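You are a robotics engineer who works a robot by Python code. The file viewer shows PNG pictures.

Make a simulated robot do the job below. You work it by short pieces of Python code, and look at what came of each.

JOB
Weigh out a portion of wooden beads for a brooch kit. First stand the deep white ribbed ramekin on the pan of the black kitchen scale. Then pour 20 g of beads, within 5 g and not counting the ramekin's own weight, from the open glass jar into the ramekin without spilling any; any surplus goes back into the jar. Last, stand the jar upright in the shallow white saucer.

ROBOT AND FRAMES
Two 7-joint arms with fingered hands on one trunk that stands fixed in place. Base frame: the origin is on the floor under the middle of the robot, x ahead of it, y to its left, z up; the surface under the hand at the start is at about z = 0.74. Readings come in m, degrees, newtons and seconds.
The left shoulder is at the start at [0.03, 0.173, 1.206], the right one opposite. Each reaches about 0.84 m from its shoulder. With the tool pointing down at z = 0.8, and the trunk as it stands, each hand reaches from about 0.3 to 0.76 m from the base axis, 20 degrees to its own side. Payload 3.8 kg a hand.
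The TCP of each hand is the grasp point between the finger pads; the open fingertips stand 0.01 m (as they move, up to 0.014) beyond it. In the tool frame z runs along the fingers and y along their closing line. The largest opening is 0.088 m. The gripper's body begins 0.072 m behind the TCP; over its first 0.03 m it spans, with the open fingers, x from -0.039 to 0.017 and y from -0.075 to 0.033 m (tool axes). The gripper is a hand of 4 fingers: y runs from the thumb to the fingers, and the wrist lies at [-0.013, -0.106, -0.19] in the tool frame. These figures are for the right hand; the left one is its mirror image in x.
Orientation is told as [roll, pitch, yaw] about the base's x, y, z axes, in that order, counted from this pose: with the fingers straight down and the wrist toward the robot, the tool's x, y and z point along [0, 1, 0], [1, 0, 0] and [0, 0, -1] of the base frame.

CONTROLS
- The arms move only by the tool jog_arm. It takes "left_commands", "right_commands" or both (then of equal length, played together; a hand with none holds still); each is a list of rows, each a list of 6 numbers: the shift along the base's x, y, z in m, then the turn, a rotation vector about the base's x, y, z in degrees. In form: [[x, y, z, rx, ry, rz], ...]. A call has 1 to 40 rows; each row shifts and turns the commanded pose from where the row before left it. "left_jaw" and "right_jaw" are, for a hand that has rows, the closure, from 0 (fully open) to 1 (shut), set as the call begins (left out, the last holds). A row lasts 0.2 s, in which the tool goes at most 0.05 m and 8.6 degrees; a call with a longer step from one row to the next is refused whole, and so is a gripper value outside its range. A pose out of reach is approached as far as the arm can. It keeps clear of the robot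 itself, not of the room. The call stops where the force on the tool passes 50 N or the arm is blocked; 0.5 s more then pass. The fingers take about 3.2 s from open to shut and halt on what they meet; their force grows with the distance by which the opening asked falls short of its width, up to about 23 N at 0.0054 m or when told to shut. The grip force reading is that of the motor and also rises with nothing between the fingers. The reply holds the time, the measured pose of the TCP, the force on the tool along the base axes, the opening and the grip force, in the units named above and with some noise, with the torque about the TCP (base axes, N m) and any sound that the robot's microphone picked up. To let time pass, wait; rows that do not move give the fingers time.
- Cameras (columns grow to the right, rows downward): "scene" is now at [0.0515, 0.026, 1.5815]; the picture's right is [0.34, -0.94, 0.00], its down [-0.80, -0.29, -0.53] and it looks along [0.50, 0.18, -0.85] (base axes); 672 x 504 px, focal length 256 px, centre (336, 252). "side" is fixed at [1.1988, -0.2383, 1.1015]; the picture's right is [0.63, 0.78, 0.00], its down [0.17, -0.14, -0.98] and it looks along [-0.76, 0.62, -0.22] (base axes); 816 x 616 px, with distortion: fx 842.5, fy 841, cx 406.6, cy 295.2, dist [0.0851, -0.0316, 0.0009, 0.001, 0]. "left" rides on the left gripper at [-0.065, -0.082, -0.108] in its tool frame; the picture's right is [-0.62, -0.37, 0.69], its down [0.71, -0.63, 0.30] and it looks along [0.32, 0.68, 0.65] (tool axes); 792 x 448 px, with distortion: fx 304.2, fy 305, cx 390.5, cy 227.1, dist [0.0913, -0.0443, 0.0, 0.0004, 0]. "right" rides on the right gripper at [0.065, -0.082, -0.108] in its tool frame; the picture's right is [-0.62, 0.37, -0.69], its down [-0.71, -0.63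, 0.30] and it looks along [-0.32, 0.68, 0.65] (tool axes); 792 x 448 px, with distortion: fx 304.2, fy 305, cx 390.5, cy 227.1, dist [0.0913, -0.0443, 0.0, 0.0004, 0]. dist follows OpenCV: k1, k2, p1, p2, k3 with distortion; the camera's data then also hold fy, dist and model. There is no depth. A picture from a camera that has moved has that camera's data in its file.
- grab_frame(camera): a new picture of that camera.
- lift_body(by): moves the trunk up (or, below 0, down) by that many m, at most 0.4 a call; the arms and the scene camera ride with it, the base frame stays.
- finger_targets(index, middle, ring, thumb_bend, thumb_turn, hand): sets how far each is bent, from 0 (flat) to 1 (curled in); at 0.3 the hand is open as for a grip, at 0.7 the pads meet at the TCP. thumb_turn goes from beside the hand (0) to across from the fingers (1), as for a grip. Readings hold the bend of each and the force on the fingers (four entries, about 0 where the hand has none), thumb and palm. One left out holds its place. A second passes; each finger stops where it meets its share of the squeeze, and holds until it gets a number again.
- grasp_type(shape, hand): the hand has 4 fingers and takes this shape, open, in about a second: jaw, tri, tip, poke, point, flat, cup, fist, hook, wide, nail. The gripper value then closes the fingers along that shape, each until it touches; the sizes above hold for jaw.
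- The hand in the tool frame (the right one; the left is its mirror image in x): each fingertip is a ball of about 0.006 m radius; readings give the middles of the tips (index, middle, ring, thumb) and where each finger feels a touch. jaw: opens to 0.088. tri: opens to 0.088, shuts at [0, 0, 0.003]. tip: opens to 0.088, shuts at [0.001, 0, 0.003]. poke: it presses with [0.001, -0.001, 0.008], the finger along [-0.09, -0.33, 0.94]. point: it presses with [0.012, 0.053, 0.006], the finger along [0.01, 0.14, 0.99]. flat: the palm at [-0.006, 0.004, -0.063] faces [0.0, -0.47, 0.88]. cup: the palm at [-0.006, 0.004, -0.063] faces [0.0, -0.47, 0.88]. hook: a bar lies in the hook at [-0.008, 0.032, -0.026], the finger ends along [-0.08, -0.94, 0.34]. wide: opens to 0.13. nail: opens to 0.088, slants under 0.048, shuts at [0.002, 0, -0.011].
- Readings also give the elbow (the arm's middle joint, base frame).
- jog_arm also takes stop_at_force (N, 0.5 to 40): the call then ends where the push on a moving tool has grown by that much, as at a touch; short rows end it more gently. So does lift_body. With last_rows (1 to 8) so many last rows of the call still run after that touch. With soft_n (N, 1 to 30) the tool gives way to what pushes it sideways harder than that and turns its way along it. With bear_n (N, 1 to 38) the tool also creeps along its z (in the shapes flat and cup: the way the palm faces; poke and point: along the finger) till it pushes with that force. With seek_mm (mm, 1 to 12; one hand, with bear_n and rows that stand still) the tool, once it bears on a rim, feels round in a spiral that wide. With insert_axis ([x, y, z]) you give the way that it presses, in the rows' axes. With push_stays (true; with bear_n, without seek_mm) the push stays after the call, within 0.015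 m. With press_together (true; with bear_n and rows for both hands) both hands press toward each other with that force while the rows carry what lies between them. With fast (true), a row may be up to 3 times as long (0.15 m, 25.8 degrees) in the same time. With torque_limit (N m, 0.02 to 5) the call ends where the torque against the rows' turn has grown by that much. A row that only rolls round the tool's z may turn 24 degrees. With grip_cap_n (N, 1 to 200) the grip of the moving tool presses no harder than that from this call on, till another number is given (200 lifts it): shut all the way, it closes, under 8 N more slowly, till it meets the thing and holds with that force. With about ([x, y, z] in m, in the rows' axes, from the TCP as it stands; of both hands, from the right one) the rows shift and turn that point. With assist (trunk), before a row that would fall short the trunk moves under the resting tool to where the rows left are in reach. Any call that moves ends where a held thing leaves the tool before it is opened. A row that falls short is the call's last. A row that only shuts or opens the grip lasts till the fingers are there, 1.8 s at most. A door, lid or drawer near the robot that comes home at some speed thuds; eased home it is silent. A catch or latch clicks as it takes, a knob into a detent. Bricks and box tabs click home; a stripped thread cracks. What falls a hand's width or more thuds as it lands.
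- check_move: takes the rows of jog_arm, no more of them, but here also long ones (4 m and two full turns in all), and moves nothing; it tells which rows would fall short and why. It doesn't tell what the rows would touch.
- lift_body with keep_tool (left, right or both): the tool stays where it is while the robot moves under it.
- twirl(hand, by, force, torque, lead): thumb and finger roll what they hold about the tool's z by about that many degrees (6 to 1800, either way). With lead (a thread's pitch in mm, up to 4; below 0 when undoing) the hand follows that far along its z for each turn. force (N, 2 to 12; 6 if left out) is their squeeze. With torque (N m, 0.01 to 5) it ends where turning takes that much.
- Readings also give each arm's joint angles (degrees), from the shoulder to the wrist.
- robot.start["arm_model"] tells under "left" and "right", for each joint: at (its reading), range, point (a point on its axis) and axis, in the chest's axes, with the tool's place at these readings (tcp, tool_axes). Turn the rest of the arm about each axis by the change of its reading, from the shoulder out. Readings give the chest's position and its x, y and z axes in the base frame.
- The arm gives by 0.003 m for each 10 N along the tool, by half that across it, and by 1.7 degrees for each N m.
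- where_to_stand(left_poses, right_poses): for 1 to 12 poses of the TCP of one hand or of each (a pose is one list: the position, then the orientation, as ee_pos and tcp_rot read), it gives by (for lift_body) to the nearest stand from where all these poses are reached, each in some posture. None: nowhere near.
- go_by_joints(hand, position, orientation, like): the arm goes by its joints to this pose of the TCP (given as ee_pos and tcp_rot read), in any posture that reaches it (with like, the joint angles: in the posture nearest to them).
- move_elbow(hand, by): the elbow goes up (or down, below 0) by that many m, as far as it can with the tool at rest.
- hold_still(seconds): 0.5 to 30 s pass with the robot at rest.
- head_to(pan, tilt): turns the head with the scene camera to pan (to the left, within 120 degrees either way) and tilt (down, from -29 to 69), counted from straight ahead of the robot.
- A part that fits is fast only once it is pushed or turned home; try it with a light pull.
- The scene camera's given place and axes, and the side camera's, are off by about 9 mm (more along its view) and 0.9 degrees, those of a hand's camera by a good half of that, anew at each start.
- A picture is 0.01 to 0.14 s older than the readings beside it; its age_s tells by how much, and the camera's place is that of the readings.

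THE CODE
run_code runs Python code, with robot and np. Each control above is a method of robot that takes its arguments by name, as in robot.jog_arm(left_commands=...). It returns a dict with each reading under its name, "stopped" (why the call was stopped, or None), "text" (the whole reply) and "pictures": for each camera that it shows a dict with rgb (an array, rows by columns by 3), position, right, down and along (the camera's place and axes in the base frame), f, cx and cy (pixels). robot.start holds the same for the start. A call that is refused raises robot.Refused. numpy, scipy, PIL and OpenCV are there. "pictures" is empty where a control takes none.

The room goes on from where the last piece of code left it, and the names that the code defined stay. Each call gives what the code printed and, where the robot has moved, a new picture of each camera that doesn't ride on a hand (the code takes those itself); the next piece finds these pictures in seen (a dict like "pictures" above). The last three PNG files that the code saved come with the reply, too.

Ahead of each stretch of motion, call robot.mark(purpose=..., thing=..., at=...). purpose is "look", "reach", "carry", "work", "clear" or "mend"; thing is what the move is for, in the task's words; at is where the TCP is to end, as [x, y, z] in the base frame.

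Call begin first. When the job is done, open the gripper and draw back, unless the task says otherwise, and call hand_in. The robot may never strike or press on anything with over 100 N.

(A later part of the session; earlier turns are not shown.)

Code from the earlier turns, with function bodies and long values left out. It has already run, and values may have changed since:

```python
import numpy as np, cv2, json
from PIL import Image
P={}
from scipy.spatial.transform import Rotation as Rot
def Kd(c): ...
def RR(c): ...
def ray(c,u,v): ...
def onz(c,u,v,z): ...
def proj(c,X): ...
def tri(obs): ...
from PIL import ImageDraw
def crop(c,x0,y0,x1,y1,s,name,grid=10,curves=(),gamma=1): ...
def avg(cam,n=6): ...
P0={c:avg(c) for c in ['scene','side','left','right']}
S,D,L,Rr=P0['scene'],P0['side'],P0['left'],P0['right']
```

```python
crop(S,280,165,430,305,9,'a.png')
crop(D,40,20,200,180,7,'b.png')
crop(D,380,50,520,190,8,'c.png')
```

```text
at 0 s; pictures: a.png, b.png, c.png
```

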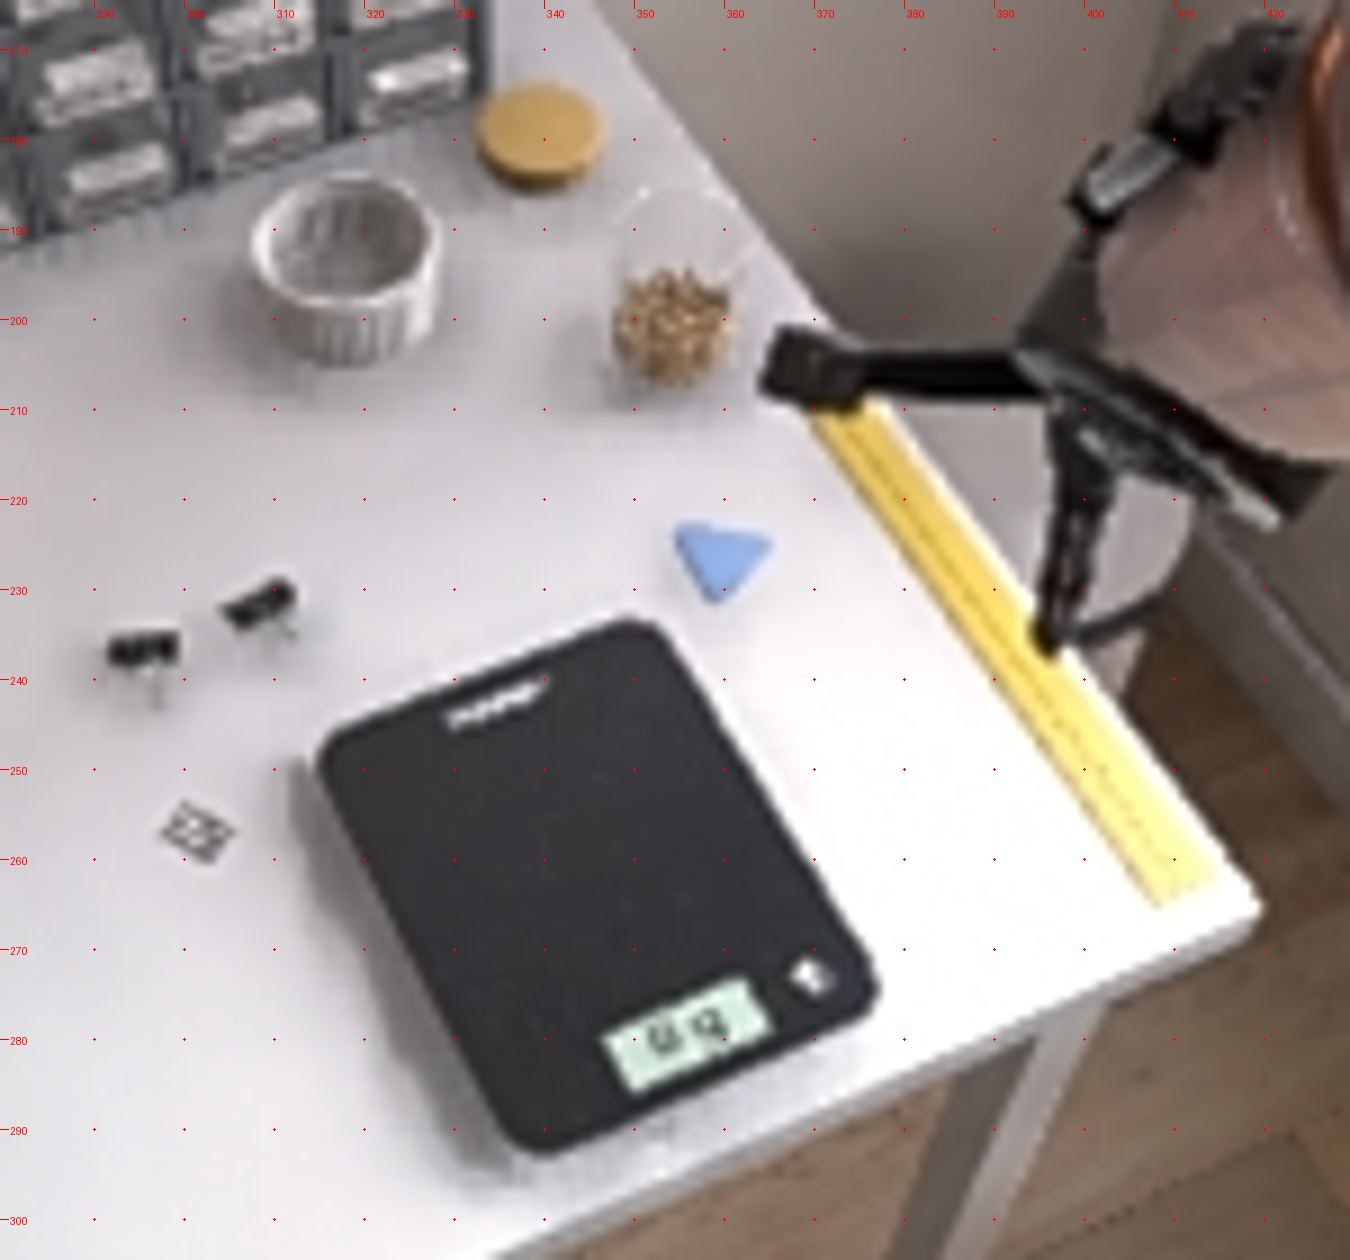

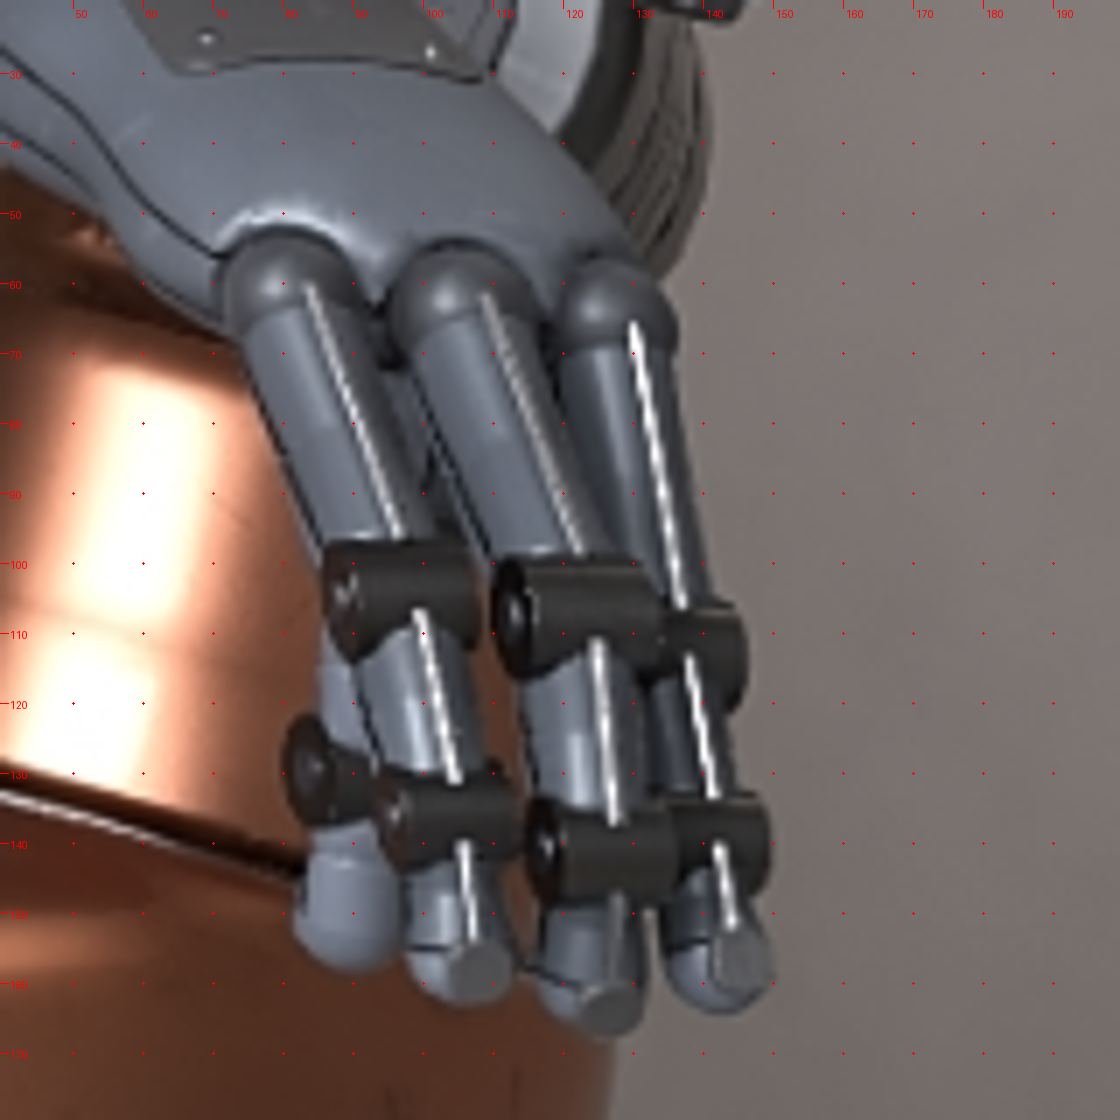

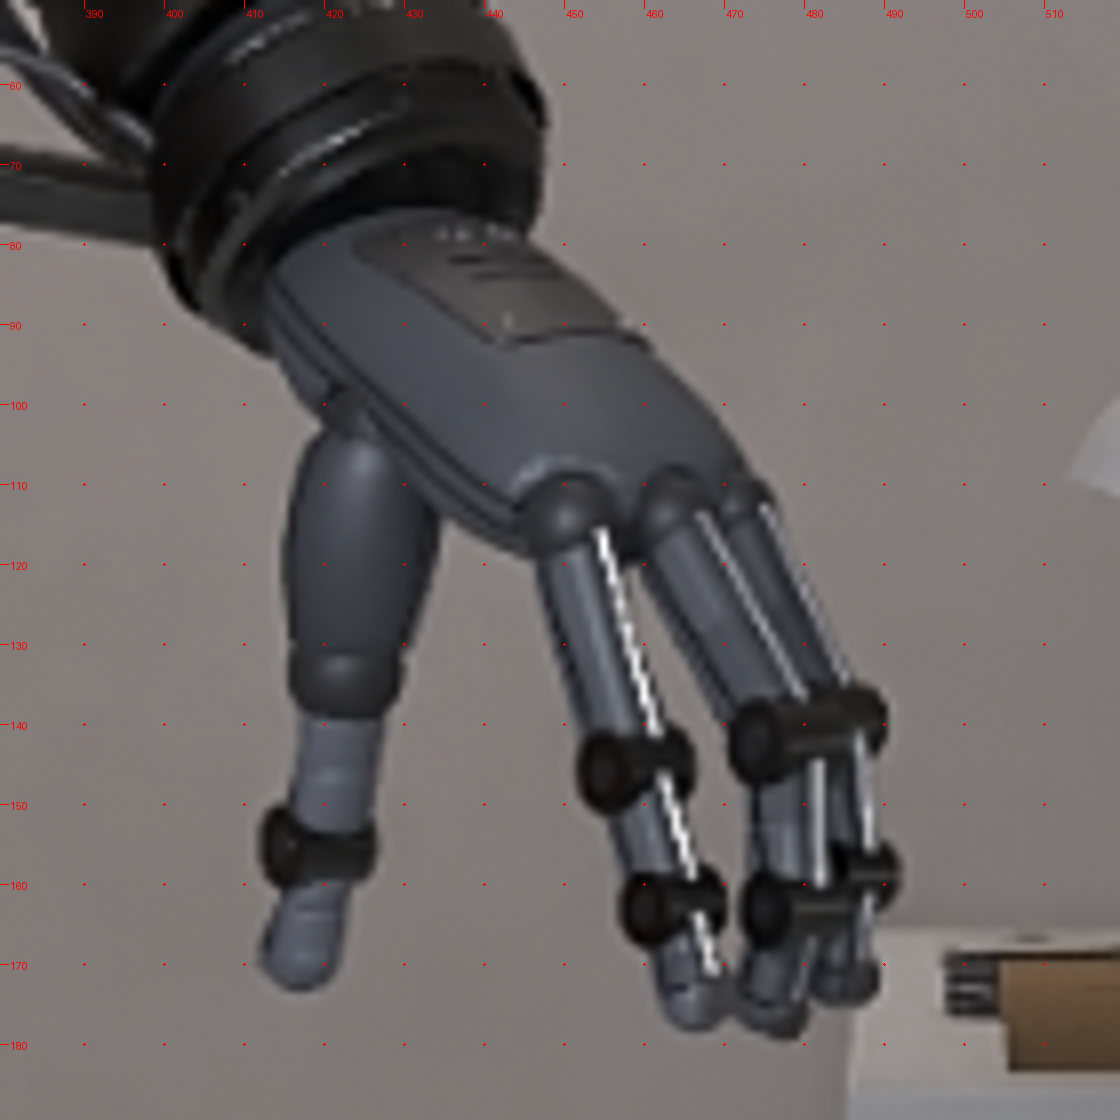

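```python
R0=np.array([[0,1,0],[1,0,0],[0,0,-1.]]).T
def Rtool(rpy): return Rot.from_euler('xyz',rpy,degrees=True).as_matrix()@R0
def rpy_of(R): return Rot.from_matrix(R@R0.T).as_euler('xyz',degrees=True)
def tips(r,h): return np.array(r[h+'_ee_pos'])+np.array(r[h+'_fingertips'])@Rtool(r[h+'_tcp_rot']).T
st=robot.start
TL,TR=tips(st,'left'),tips(st,'right')
print(proj(D,TL),proj(D,TR),proj(S,TL),proj(L,TL),proj(Rr,TR))
crop(S,170,170,290,300,10,'a.png',curves=[TL])
crop(L,310,180,700,448,4,'b.png',curves=[TL],gamma=0.7)
crop(Rr,290,170,480,420,5,'c.png',curves=[TR],gamma=0.6)
```

```text
[[461.81833301 174.98563416]
 [470.6904801  175.51226401]
 [478.89414318 172.69179286]
 [412.82277444 170.45357589]] [[131.39957688 156.30532235]
 [114.26863224 158.02885528]
 [ 94.74549844 155.36034021]
 [ 80.66397246 150.35218739]] [[243.11915181 202.09704822]
 [239.52151996 200.89455834]
 [234.98609981 199.1380228 ]
 [222.72949769 227.02069271]] [[373.37908911 219.05362183]
 [360.88574416 234.09031514]
 [344.33640085 249.3404984 ]
 [454.42484425 394.87462179]] [[406.0927637  218.82253091]
 [418.52196656 234.52631864]
 [435.18780918 249.48160836]
 [328.00706683 387.97110072]]
at 0 s; pictures: a.png, b.png, c.png
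```

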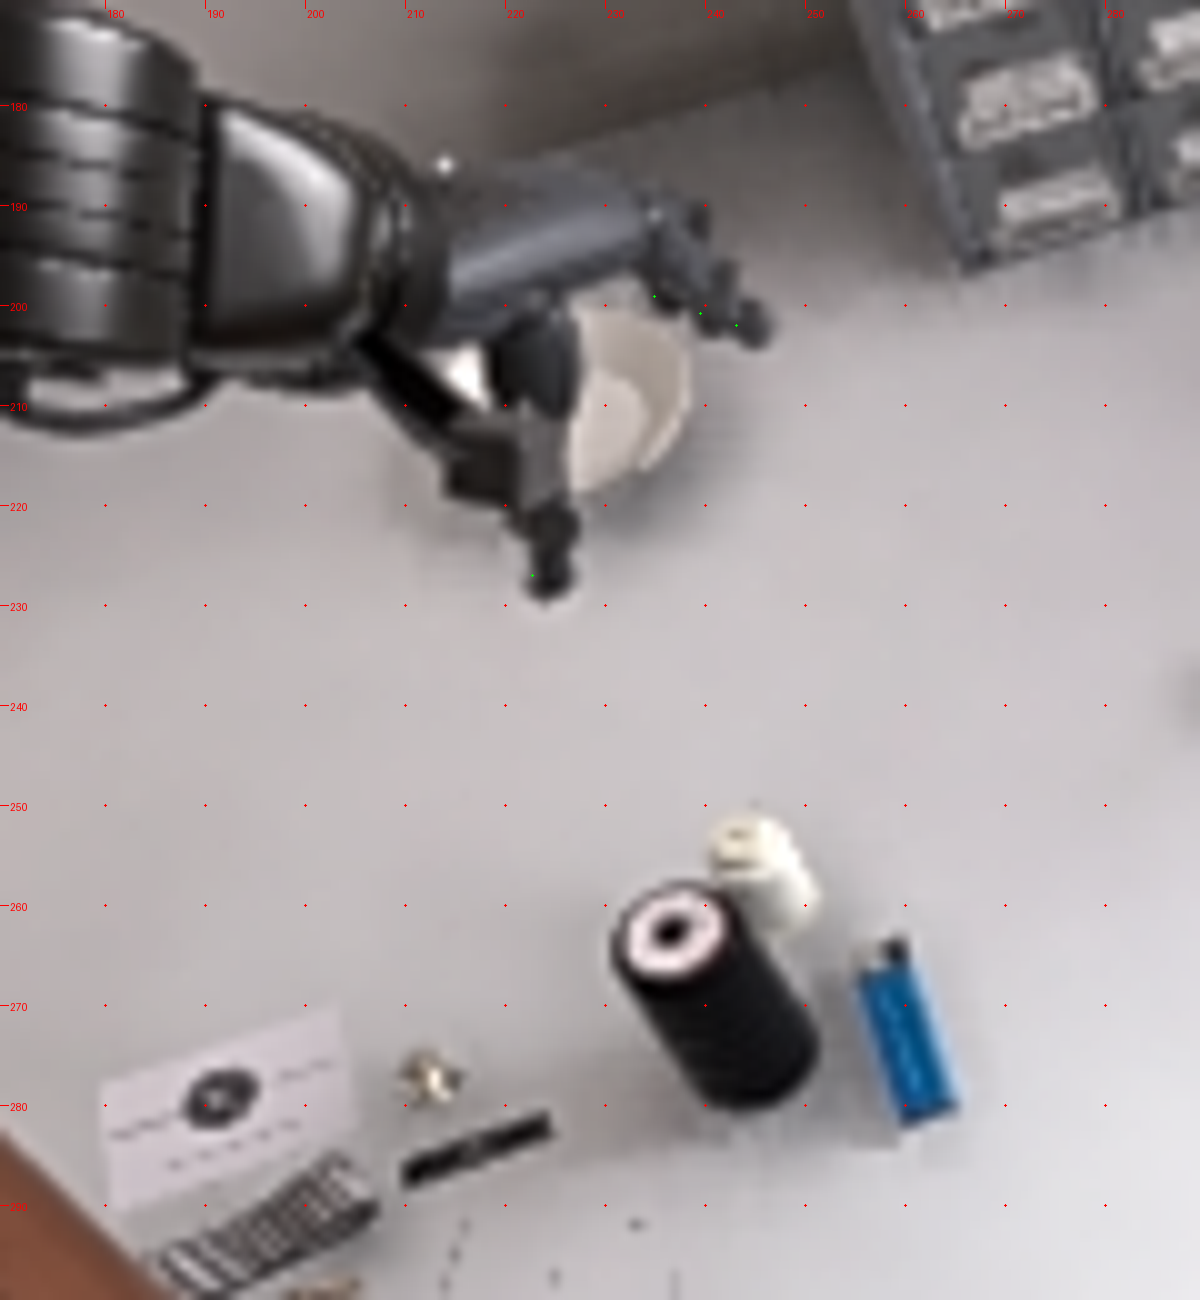

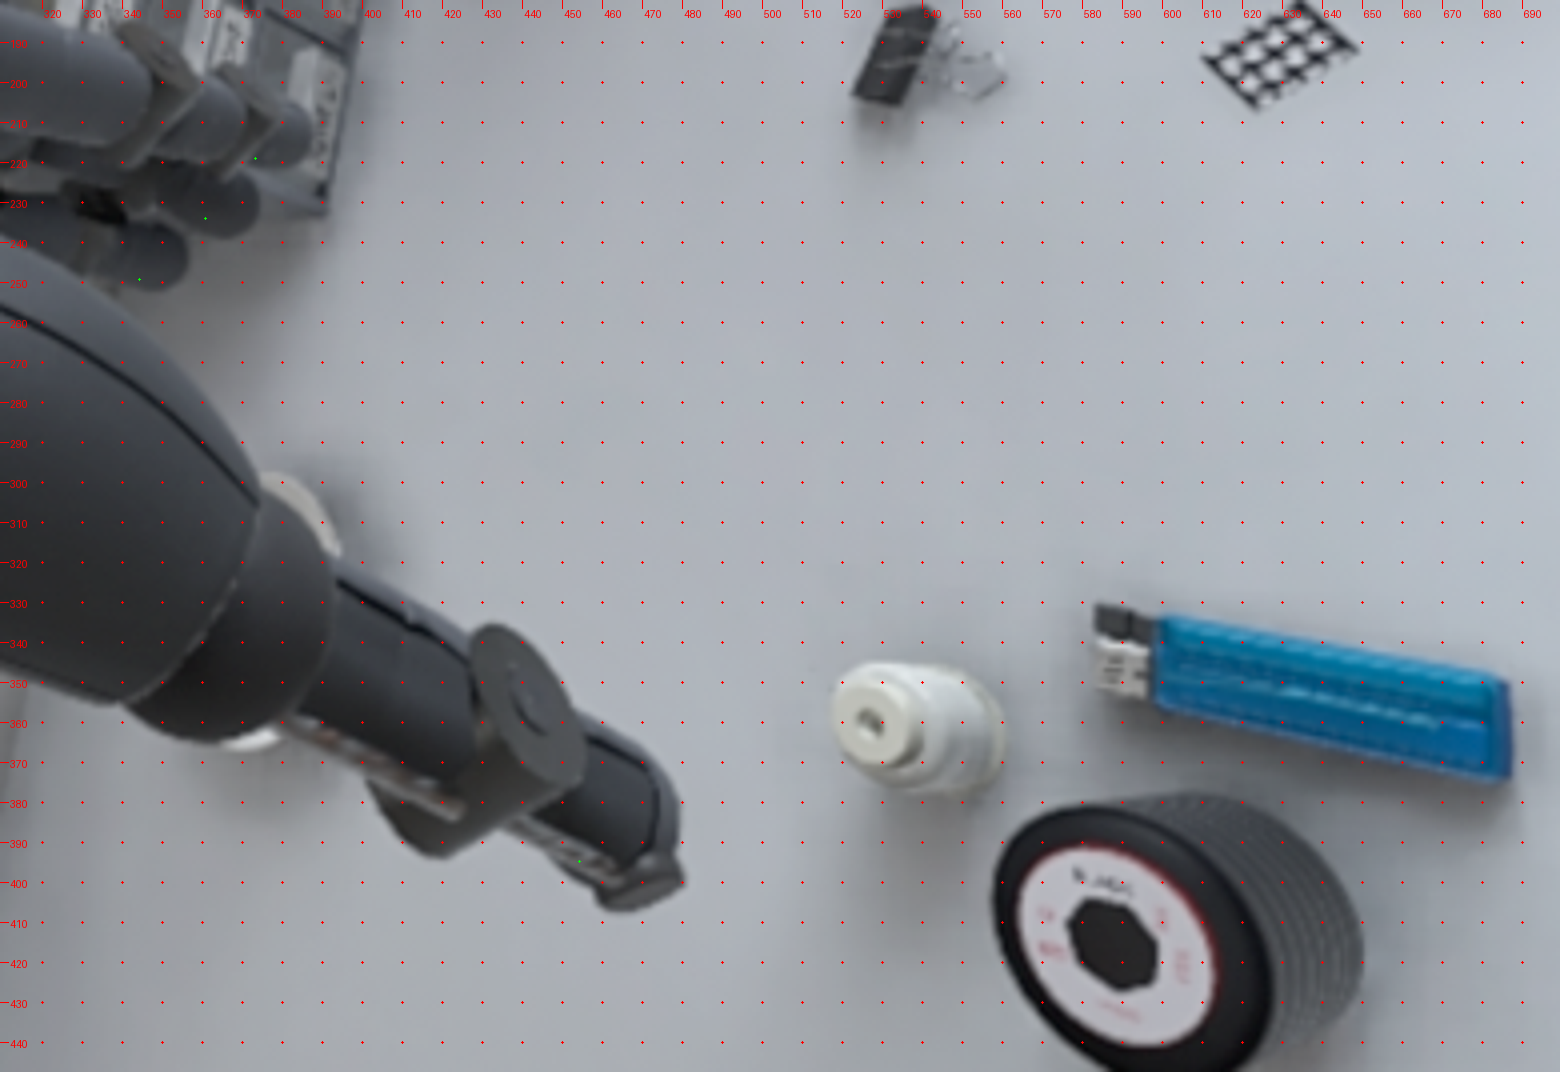

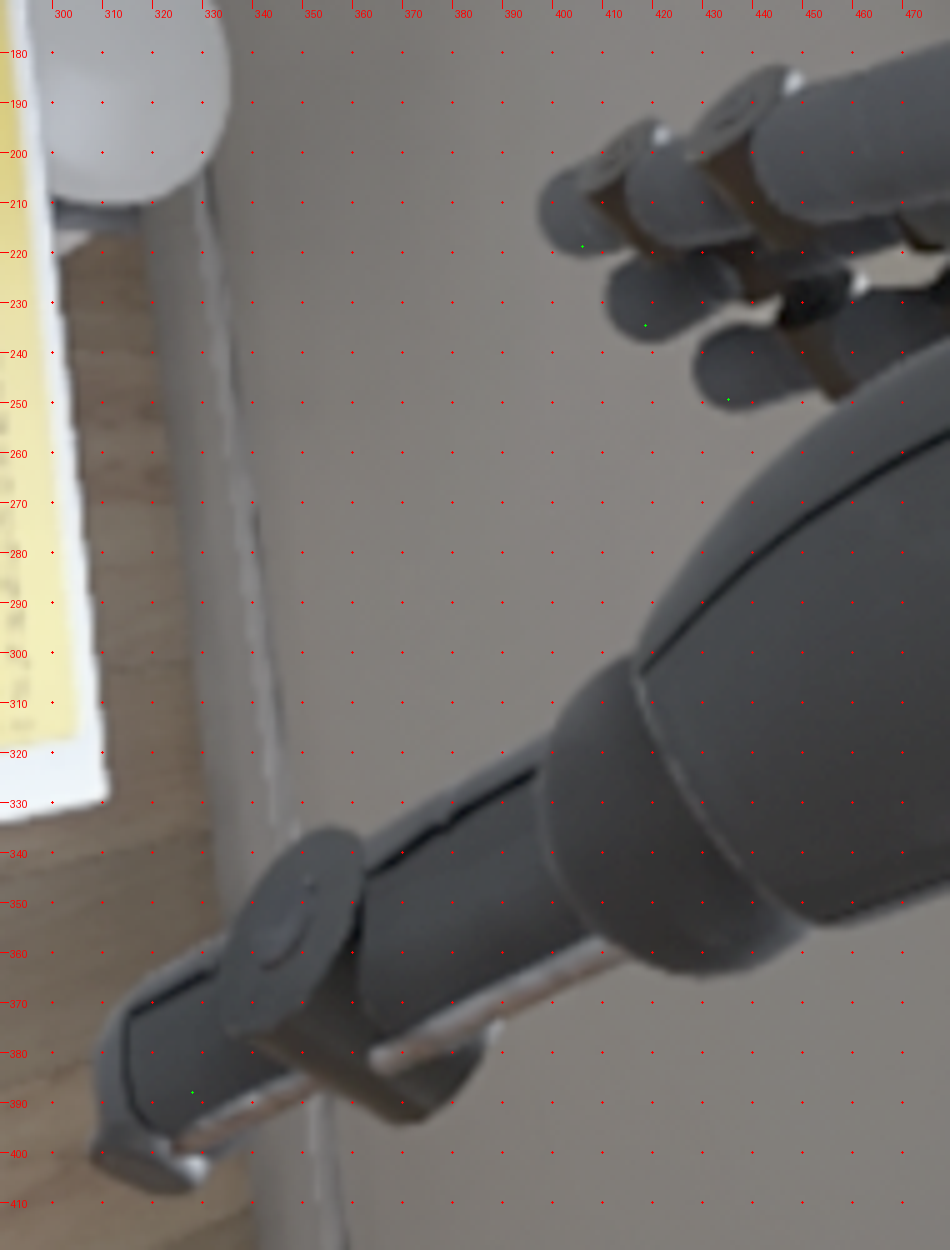

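```python
crop(D,610,250,816,470,6,'a.png')
crop(D,350,285,510,400,8,'b.png')
crop(S,235,110,350,215,10,'c.png')
```

```text
at 0 s; pictures: a.png, b.png, c.png
```

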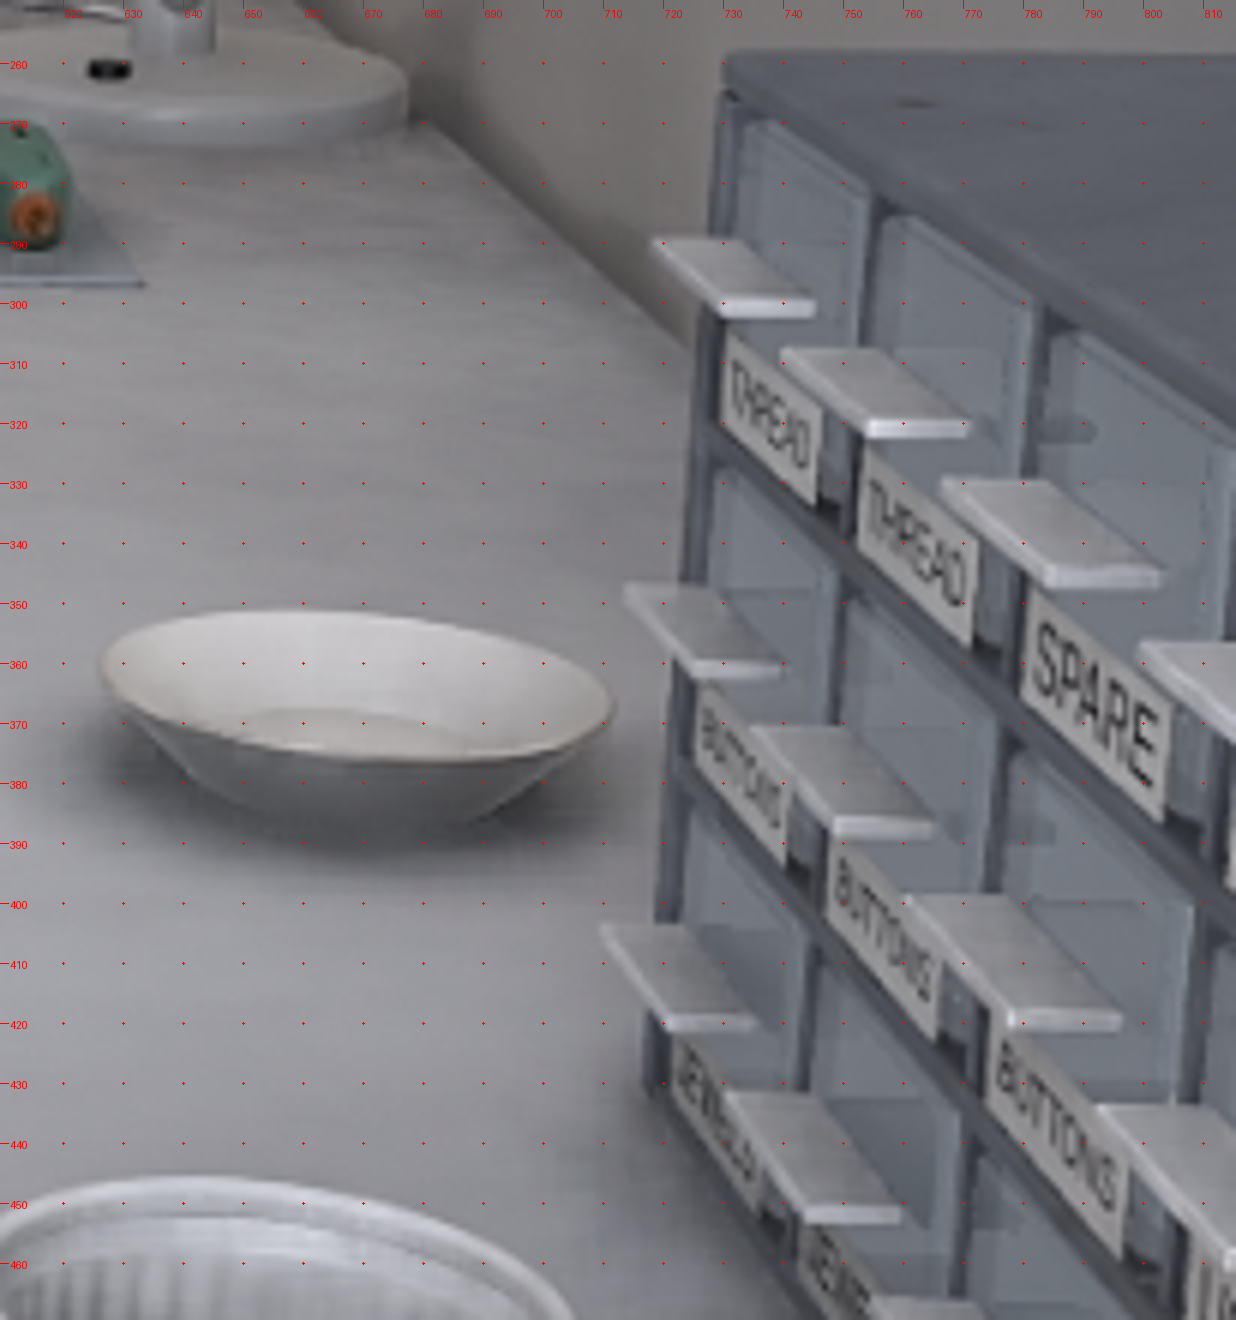

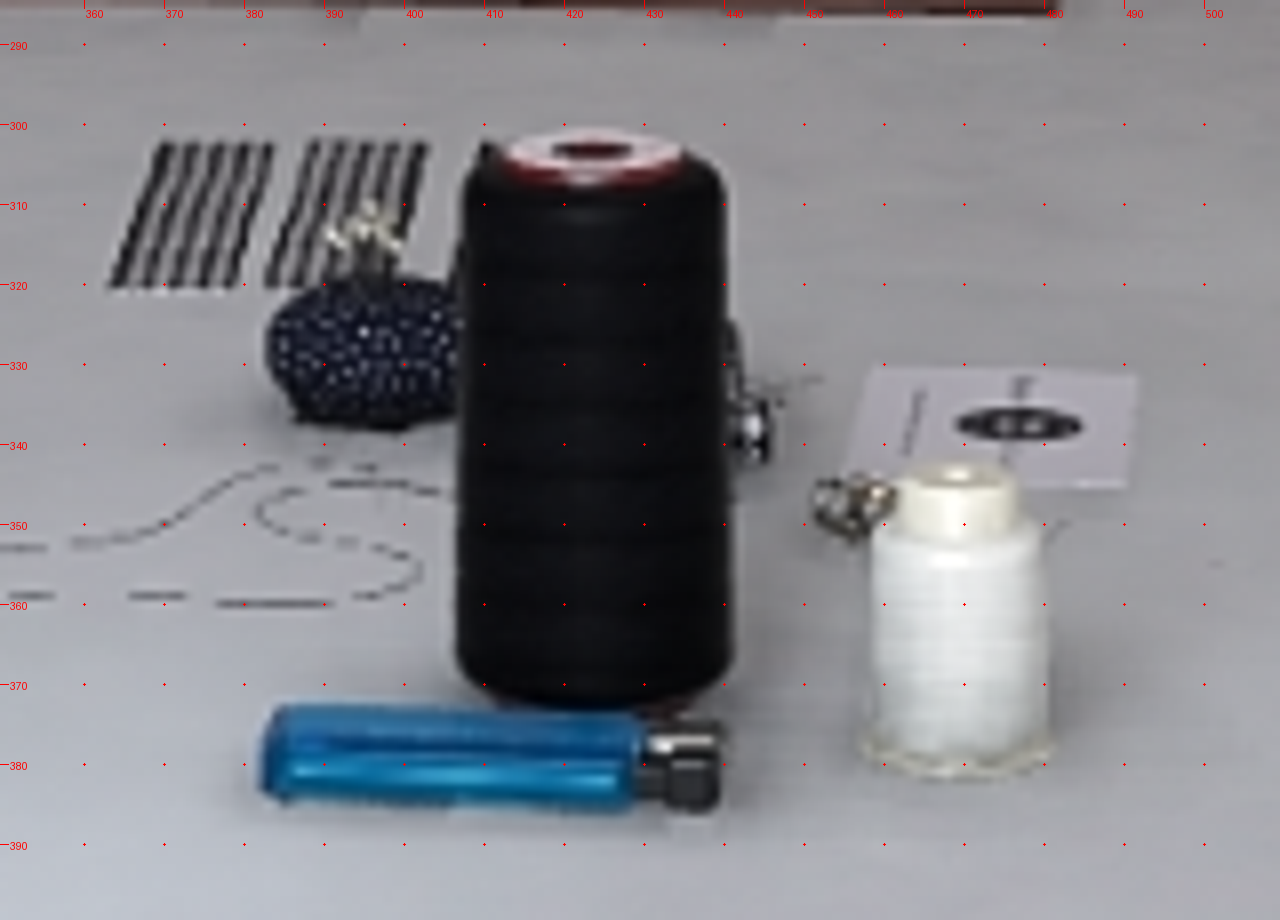

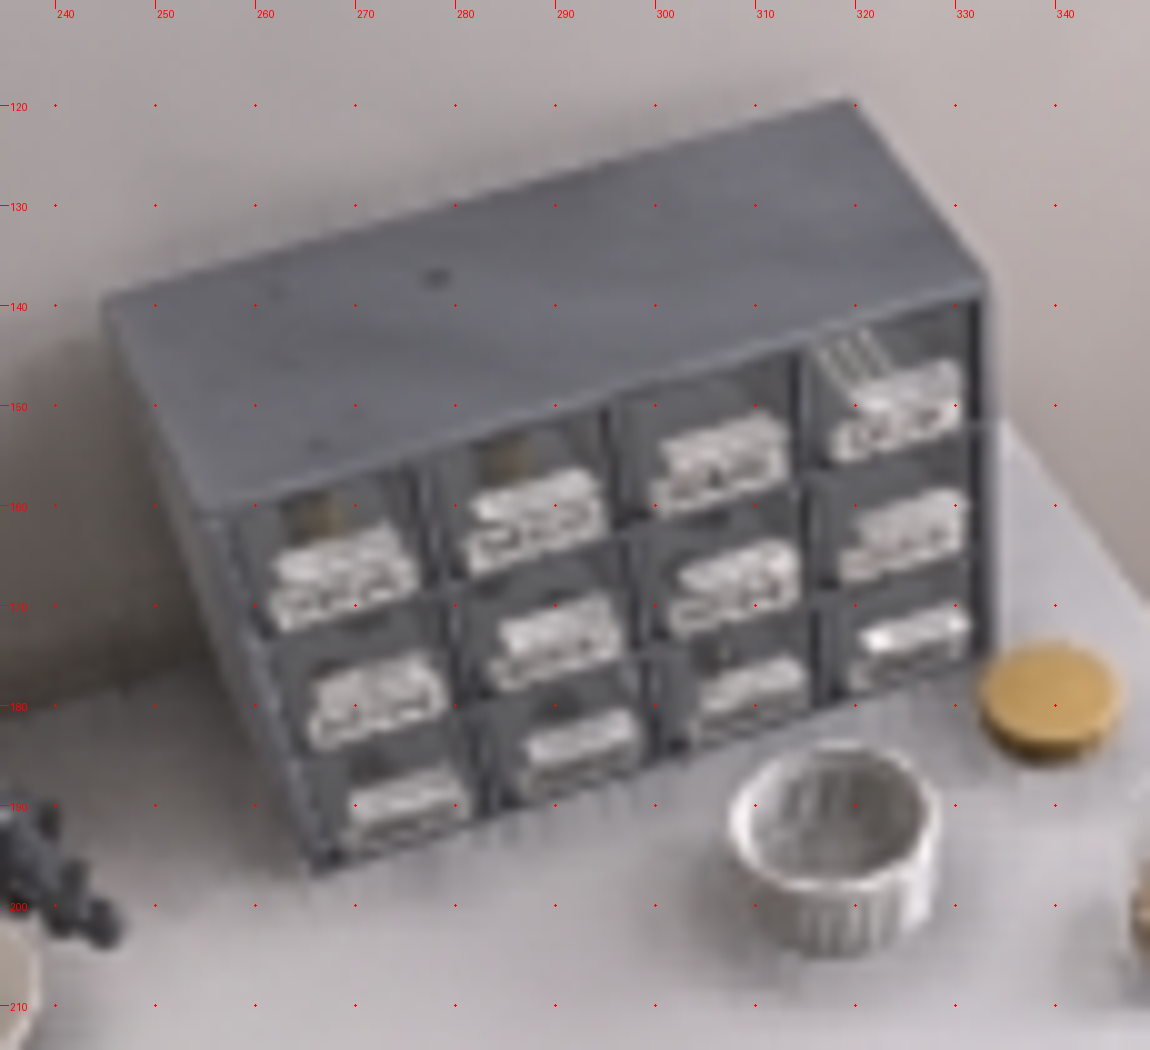

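```python
from scipy.optimize import least_squares
CN=['scene','side','left','right']
def corr(c,p):
    c=dict(c); R=RR(c); u,s,vt=np.linalg.svd(R); R=u@vt
    c['position']=np.array(c['position'])+R.T@p[:3]
    R2=Rot.from_rotvec(p[3:]).as_matrix()@R
    c['right'],c['down'],c['along']=R2; return c
LM={
'dTL':dict(scene=(346.2,279.8),side=(222.5,446.3),right=(23.3,317.3)),
'dTR':dict(scene=(362.2,273),side=(203.5,471.2),right=(115.3,309.5)),
'dBR':dict(scene=(365.6,279.2),side=(178.5,470.3),right=(114,335.7)),
'dBL':dict(scene=(349.8,286.3),side=(200,445.4),right=(21,347.8)),
'logo':dict(scene=(334.5,242.8),side=(375.6,464),right=(83,153.5),left=(630.7,74.5)),
'grid':dict(scene=(301.4,257),side=(397,428),left=(629.4,193.2)),
'spool':dict(scene=(236.6,262.6),side=(423.5,303.1),left=(587.5,415.2)),
'wsp':dict(scene=(243.2,253.3),side=(469,343.7),left=(527,359.7)),
'lid':dict(scene=(339.5,178.5),left=(432.8,67.3),right=(239.5,8.5)),
'tr1':dict(scene=(355.3,223.4),side=(427,542),right=(208.5,140.5),left=(577.5,26)),
'tr2':dict(scene=(359,230.5),side=(376.5,537),right=(208.5,167.5),left=(614.5,10)),
'tr3':dict(scene=(364.3,224.8),side=(392.5,561),right=(236,162)),
'tc':dict(scene=(420,265.5),right=(311.3,329)),
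'boxb':dict(scene=(266,197.2),side=(717,432),left=(391,233.3)),
'boxt':dict(scene=(255,159.8),side=(730.3,258)),
'ramc':dict(scene=(318,191),side=(653.5,465.5),left=(439,108)),
'button':dict(scene=(191.6,279.2),side=(477,337.5)),
'scr':dict(side=(389.3,439),left=(623.5,125)),
}
KN=[('side',D,TR[0],(141.8,156.7)),('side',D,TR[1],(124,159.3)),('side',D,TR[2],(105,155.7)),('side',D,TR[3],(89.7,151)),
('side',D,TL[0],(466,174.2)),('side',D,TL[1],(476,175)),('side',D,TL[2],(485,171.3)),('side',D,TL[3],(417,169)),
('scene',S,TL[0],(244.8,202.6)),('scene',S,TL[3],(224.4,227.5)),
('left',L,TL[0],(378.5,212.8)),('left',L,TL[1],(365.7,230)),('left',L,TL[2],(348,243.5)),('left',L,TL[3],(462,384)),
('right',Rr,TR[0],(406,211.8)),('right',Rr,TR[1],(419.3,229.3)),('right',Rr,TR[2],(436.5,243)),('right',Rr,TR[3],(325.5,384))]
names=list(LM)
X0=np.array([tri([(P0[c],*uv) for c,uv in LM[n].items()])[0] for n in names])
def res(x):
    cp={c:x[6*i:6*i+6] for i,c in enumerate(CN)}; X=x[24:].reshape(-1,3); r=[]
    C={c:corr(P0[c],cp[c]) for c in CN}
    for n,p in zip(names,X):
        for c,uv in LM[n].items(): r+=list((proj(C[c],p)[0]-uv)/(0.4 if c=='scene' else 0.7))
    for c,cam,p,uv in KN:
        cc=corr(cam,cp[c]); s=np.hypot(0.5,0.0012*cam['f']/np.linalg.norm(p-cc['position']))
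        r+=list((proj(cc,p)[0]-uv)/s)
    for c in CN:
        k=1 if c in('scene','side') else .55
        r+=list(cp[c][:3]/(np.array([.005,.005,.008])*k))+list(cp[c][3:]/(np.radians(.55)*k))
    d=dict(zip(names,X))
    r+=[(d[a][2]-d['dTL'][2])/.0005 for a in['dTR','dBR','dBL','logo','scr']]
    r+=[(d[a][2]-d['grid'][2])/.001 for a in['tc','boxb']]
    return np.array(r)
sol=least_squares(res,np.r_[np.zeros(24),X0.ravel()],loss='soft_l1',x_scale=0.01)
CP={c:sol.x[6*i:6*i+6] for i,c in enumerate(CN)}
np.set_printoptions(precision=4,suppress=True,linewidth=150)
for c in CN: print(c,CP[c][:3],np.degrees(CP[c][3:]))
W=dict(zip(names,sol.x[24:].reshape(-1,3)))
for n in names: print(n,W[n])
print(np.sqrt(np.mean(sol.fun**2)),np.abs(sol.fun).max())
C0={c:corr(P0[c],CP[c]) for c in CN}
```

```text
scene [-0.0026  0.0021 -0.0057] [-0.1191 -0.0507 -0.2914]
side [-0.0062 -0.0006 -0.0036] [ 0.1206  0.0323 -0.1477]
left [-0.0029  0.003  -0.0019] [ 0.039  -0.1103 -0.2186]
right [0.0004 0.0033 0.0022] [-0.1009  0.0941 -0.0297]
dTL [0.4355 0.1265 0.7584]
dTR [0.4784 0.0835 0.7584]
dBR [0.4608 0.0659 0.7584]
dBL [0.4178 0.1089 0.7584]
logo [0.5721 0.2214 0.7583]
grid [0.4769 0.3233 0.7414]
spool [0.3341 0.4841 0.8403]
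wsp [0.3961 0.5125 0.7906]
lid [0.9109 0.3199 0.7655]
tr1 [0.7008 0.1784 0.7444]
tr2 [0.6687 0.1498 0.7453]
tr3 [0.7064 0.1372 0.7445]
tc [ 0.593  -0.1113  0.7413]
boxb [0.7121 0.5991 0.7414]
boxt [0.7137 0.5953 0.9418]
ramc [0.7835 0.3738 0.7873]
button [0.2566 0.6616 0.7434]
scr [0.5311 0.2711 0.7585]
0.4840963679744849 1.6670547597480632
at 0 s; pictures: none, as the robot has not moved
```

```python
def circ(c,r,n=120,axis=(0,0,1)):
    a=np.array(axis,float);a/=np.linalg.norm(a)
    u=np.cross(a,[0,1,0.01]);u/=np.linalg.norm(u);v=np.cross(a,u)
    t=np.linspace(0,2*np.pi,n,endpoint=False)
    return np.array(c)+r*(np.outer(np.cos(t),u)+np.outer(np.sin(t),v))
def cdist(c,X,pts):
    q=proj(c,X); q2=np.roll(q,-1,0); out=[]
    for p in np.array(pts,float):
        d=q2-q; t=np.clip(((p-q)*d).sum(1)/(d*d).sum(1),0,1); e=q+d*t[:,None]-p
        n=np.linalg.norm(e,axis=1); i=n.argmin(); out.append(n[i]*np.sign(d[i,0]*e[i,1]-d[i,1]*e[i,0]))
    return out
def fitc(obs,x0):
    s=least_squares(lambda x:np.concatenate([cdist(c,circ(x[:3],x[3]),p) for c,p in obs]),x0,x_scale=.01)
    return s.x,np.sqrt(np.mean(s.fun**2))
Sc,Dc,Lc,Rc=[C0[c] for c in CN]
ram,e=fitc([(Dc,[(602,464),(610,453.5),(625,447),(643,445.3),(670,448.5),(690,456),(702,465),(707,475),(690,488.5),(668,490),(640,486.3),(615,477)]),
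 (Lc,[(448.5,84.7),(457,88.5),(460,96),(455,112),(445,125),(428,133),(420,128),(418,119),(422,104),(435,90)]),
 (Sc,[(307.5,191.5),(318,183.5),(328.5,190.5),(318,198.7)])],[.783,.374,.787,.043]);print('ram',ram,e)
jar,e=fitc([(Dc,[(511.5,488),(520,478),(535,473),(550,471.5),(570,474),(590,482.5),(600.5,495),(590,504.5),(565,509.5),(540,507),(520,499)]),
 (Rc,[(250,41),(240,46),(273,84.5),(280,81),(277,58.5)]),(Lc,[(468.7,14),(471,6),(473,23.5)])],[.809,.217,.82,.033]);print('jar',jar,e)
jb=least_squares(lambda x:np.r_[cdist(Dc,circ([x[0],x[1],.7414],x[2]),[(511,585),(520,597),(540,606),(560,609),(580,605),(597,590)]),cdist(Rc,circ([x[0],x[1],.7414],x[2]),[(219,84),(250,112),(258,111)]),cdist(Lc,circ([x[0],x[1],.7414],x[2]),[(500,54.5)])],[.809,.217,.033],x_scale=.01);print('jarbase',jb.x,jb.fun)
rb=least_squares(lambda x:np.r_[cdist(Dc,circ([x[0],x[1],.743],x[2]),[(603,510),(620,524),(640,532),(665,535.5),(690,532),(702,522)]),cdist(Rc,circ([x[0],x[1],.743],x[2]),[(120,12),(140,23.5),(160,27.5),(170,25)]),cdist(Lc,circ([x[0],x[1],.743],x[2]),[(445,144),(460,135),(471,117)])],[.783,.374,.04],x_scale=.01);print('rambase',rb.x,rb.fun)
sau,e=fitc([(Dc,[(626,360),(640,353),(660,351),(690,354.3),(705,360),(712,367),(700,374.5),(677,376.7),(650,373.5),(633,367)]),
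 (Sc,[(238.6,208),(236,202.5),(229,200),(234,216.5),(228,218.8)]),(Lc,[(377,297.3),(388,304),(394.5,317),(372,367)])],[.556,.744,.765,.055]);print('saucer',sau,e)
print('scale corners',[onz(Sc,u,v,.7584) for u,v in[(313,246.5),(352,231.5),(379,276.5),(337,295)]])
print('box',onz(Sc,333.3,137,.9418),onz(Sc,319.5,119,.9418),onz(Sc,244.5,139,.9418))
crop(Dc,490,330,730,616,5,'a.png',grid=0,curves=[circ(ram[:3],ram[3]),circ(jar[:3],jar[3]),circ([jar[0],jar[1],.7414],jar[3]),circ(sau[:3],sau[3]),circ([sau[0],sau[1],.745],.033),circ([sau[0],sau[1],.7414],.035),circ([ram[0],ram[1],.743],rb.x[2])])
```

```text
ram [0.7838 0.3747 0.7863 0.0451] 0.8298666215182353
jar [0.8074 0.2147 0.82   0.0324] 1.0230962247316324
jarbase [0.807  0.2154 0.032 ] [-0.3446 -0.0993  0.4467  0.3339  1.44   -1.3376  0.8182  0.2757 -1.1562  0.6513]
rambase [0.7843 0.3742 0.0427] [-0.4613  0.842   0.1083 -0.0535  0.1957  0.19    0.8848  0.0098 -0.3694 -0.7035 -1.0008  0.2073  0.7317]
saucer [0.5715 0.711  0.7666 0.0548] 0.5202890554132473
scale corners [array([0.5273, 0.2943, 0.7584]), array([0.6461, 0.1744, 0.7584]), array([0.4873, 0.0219, 0.7584]), array([0.3699, 0.1403, 0.7584])]
box [0.9482 0.3616 0.9418] [1.0499 0.4629 0.9418] [0.8144 0.7    0.9418]
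at 0 s; pictures: a.png
```

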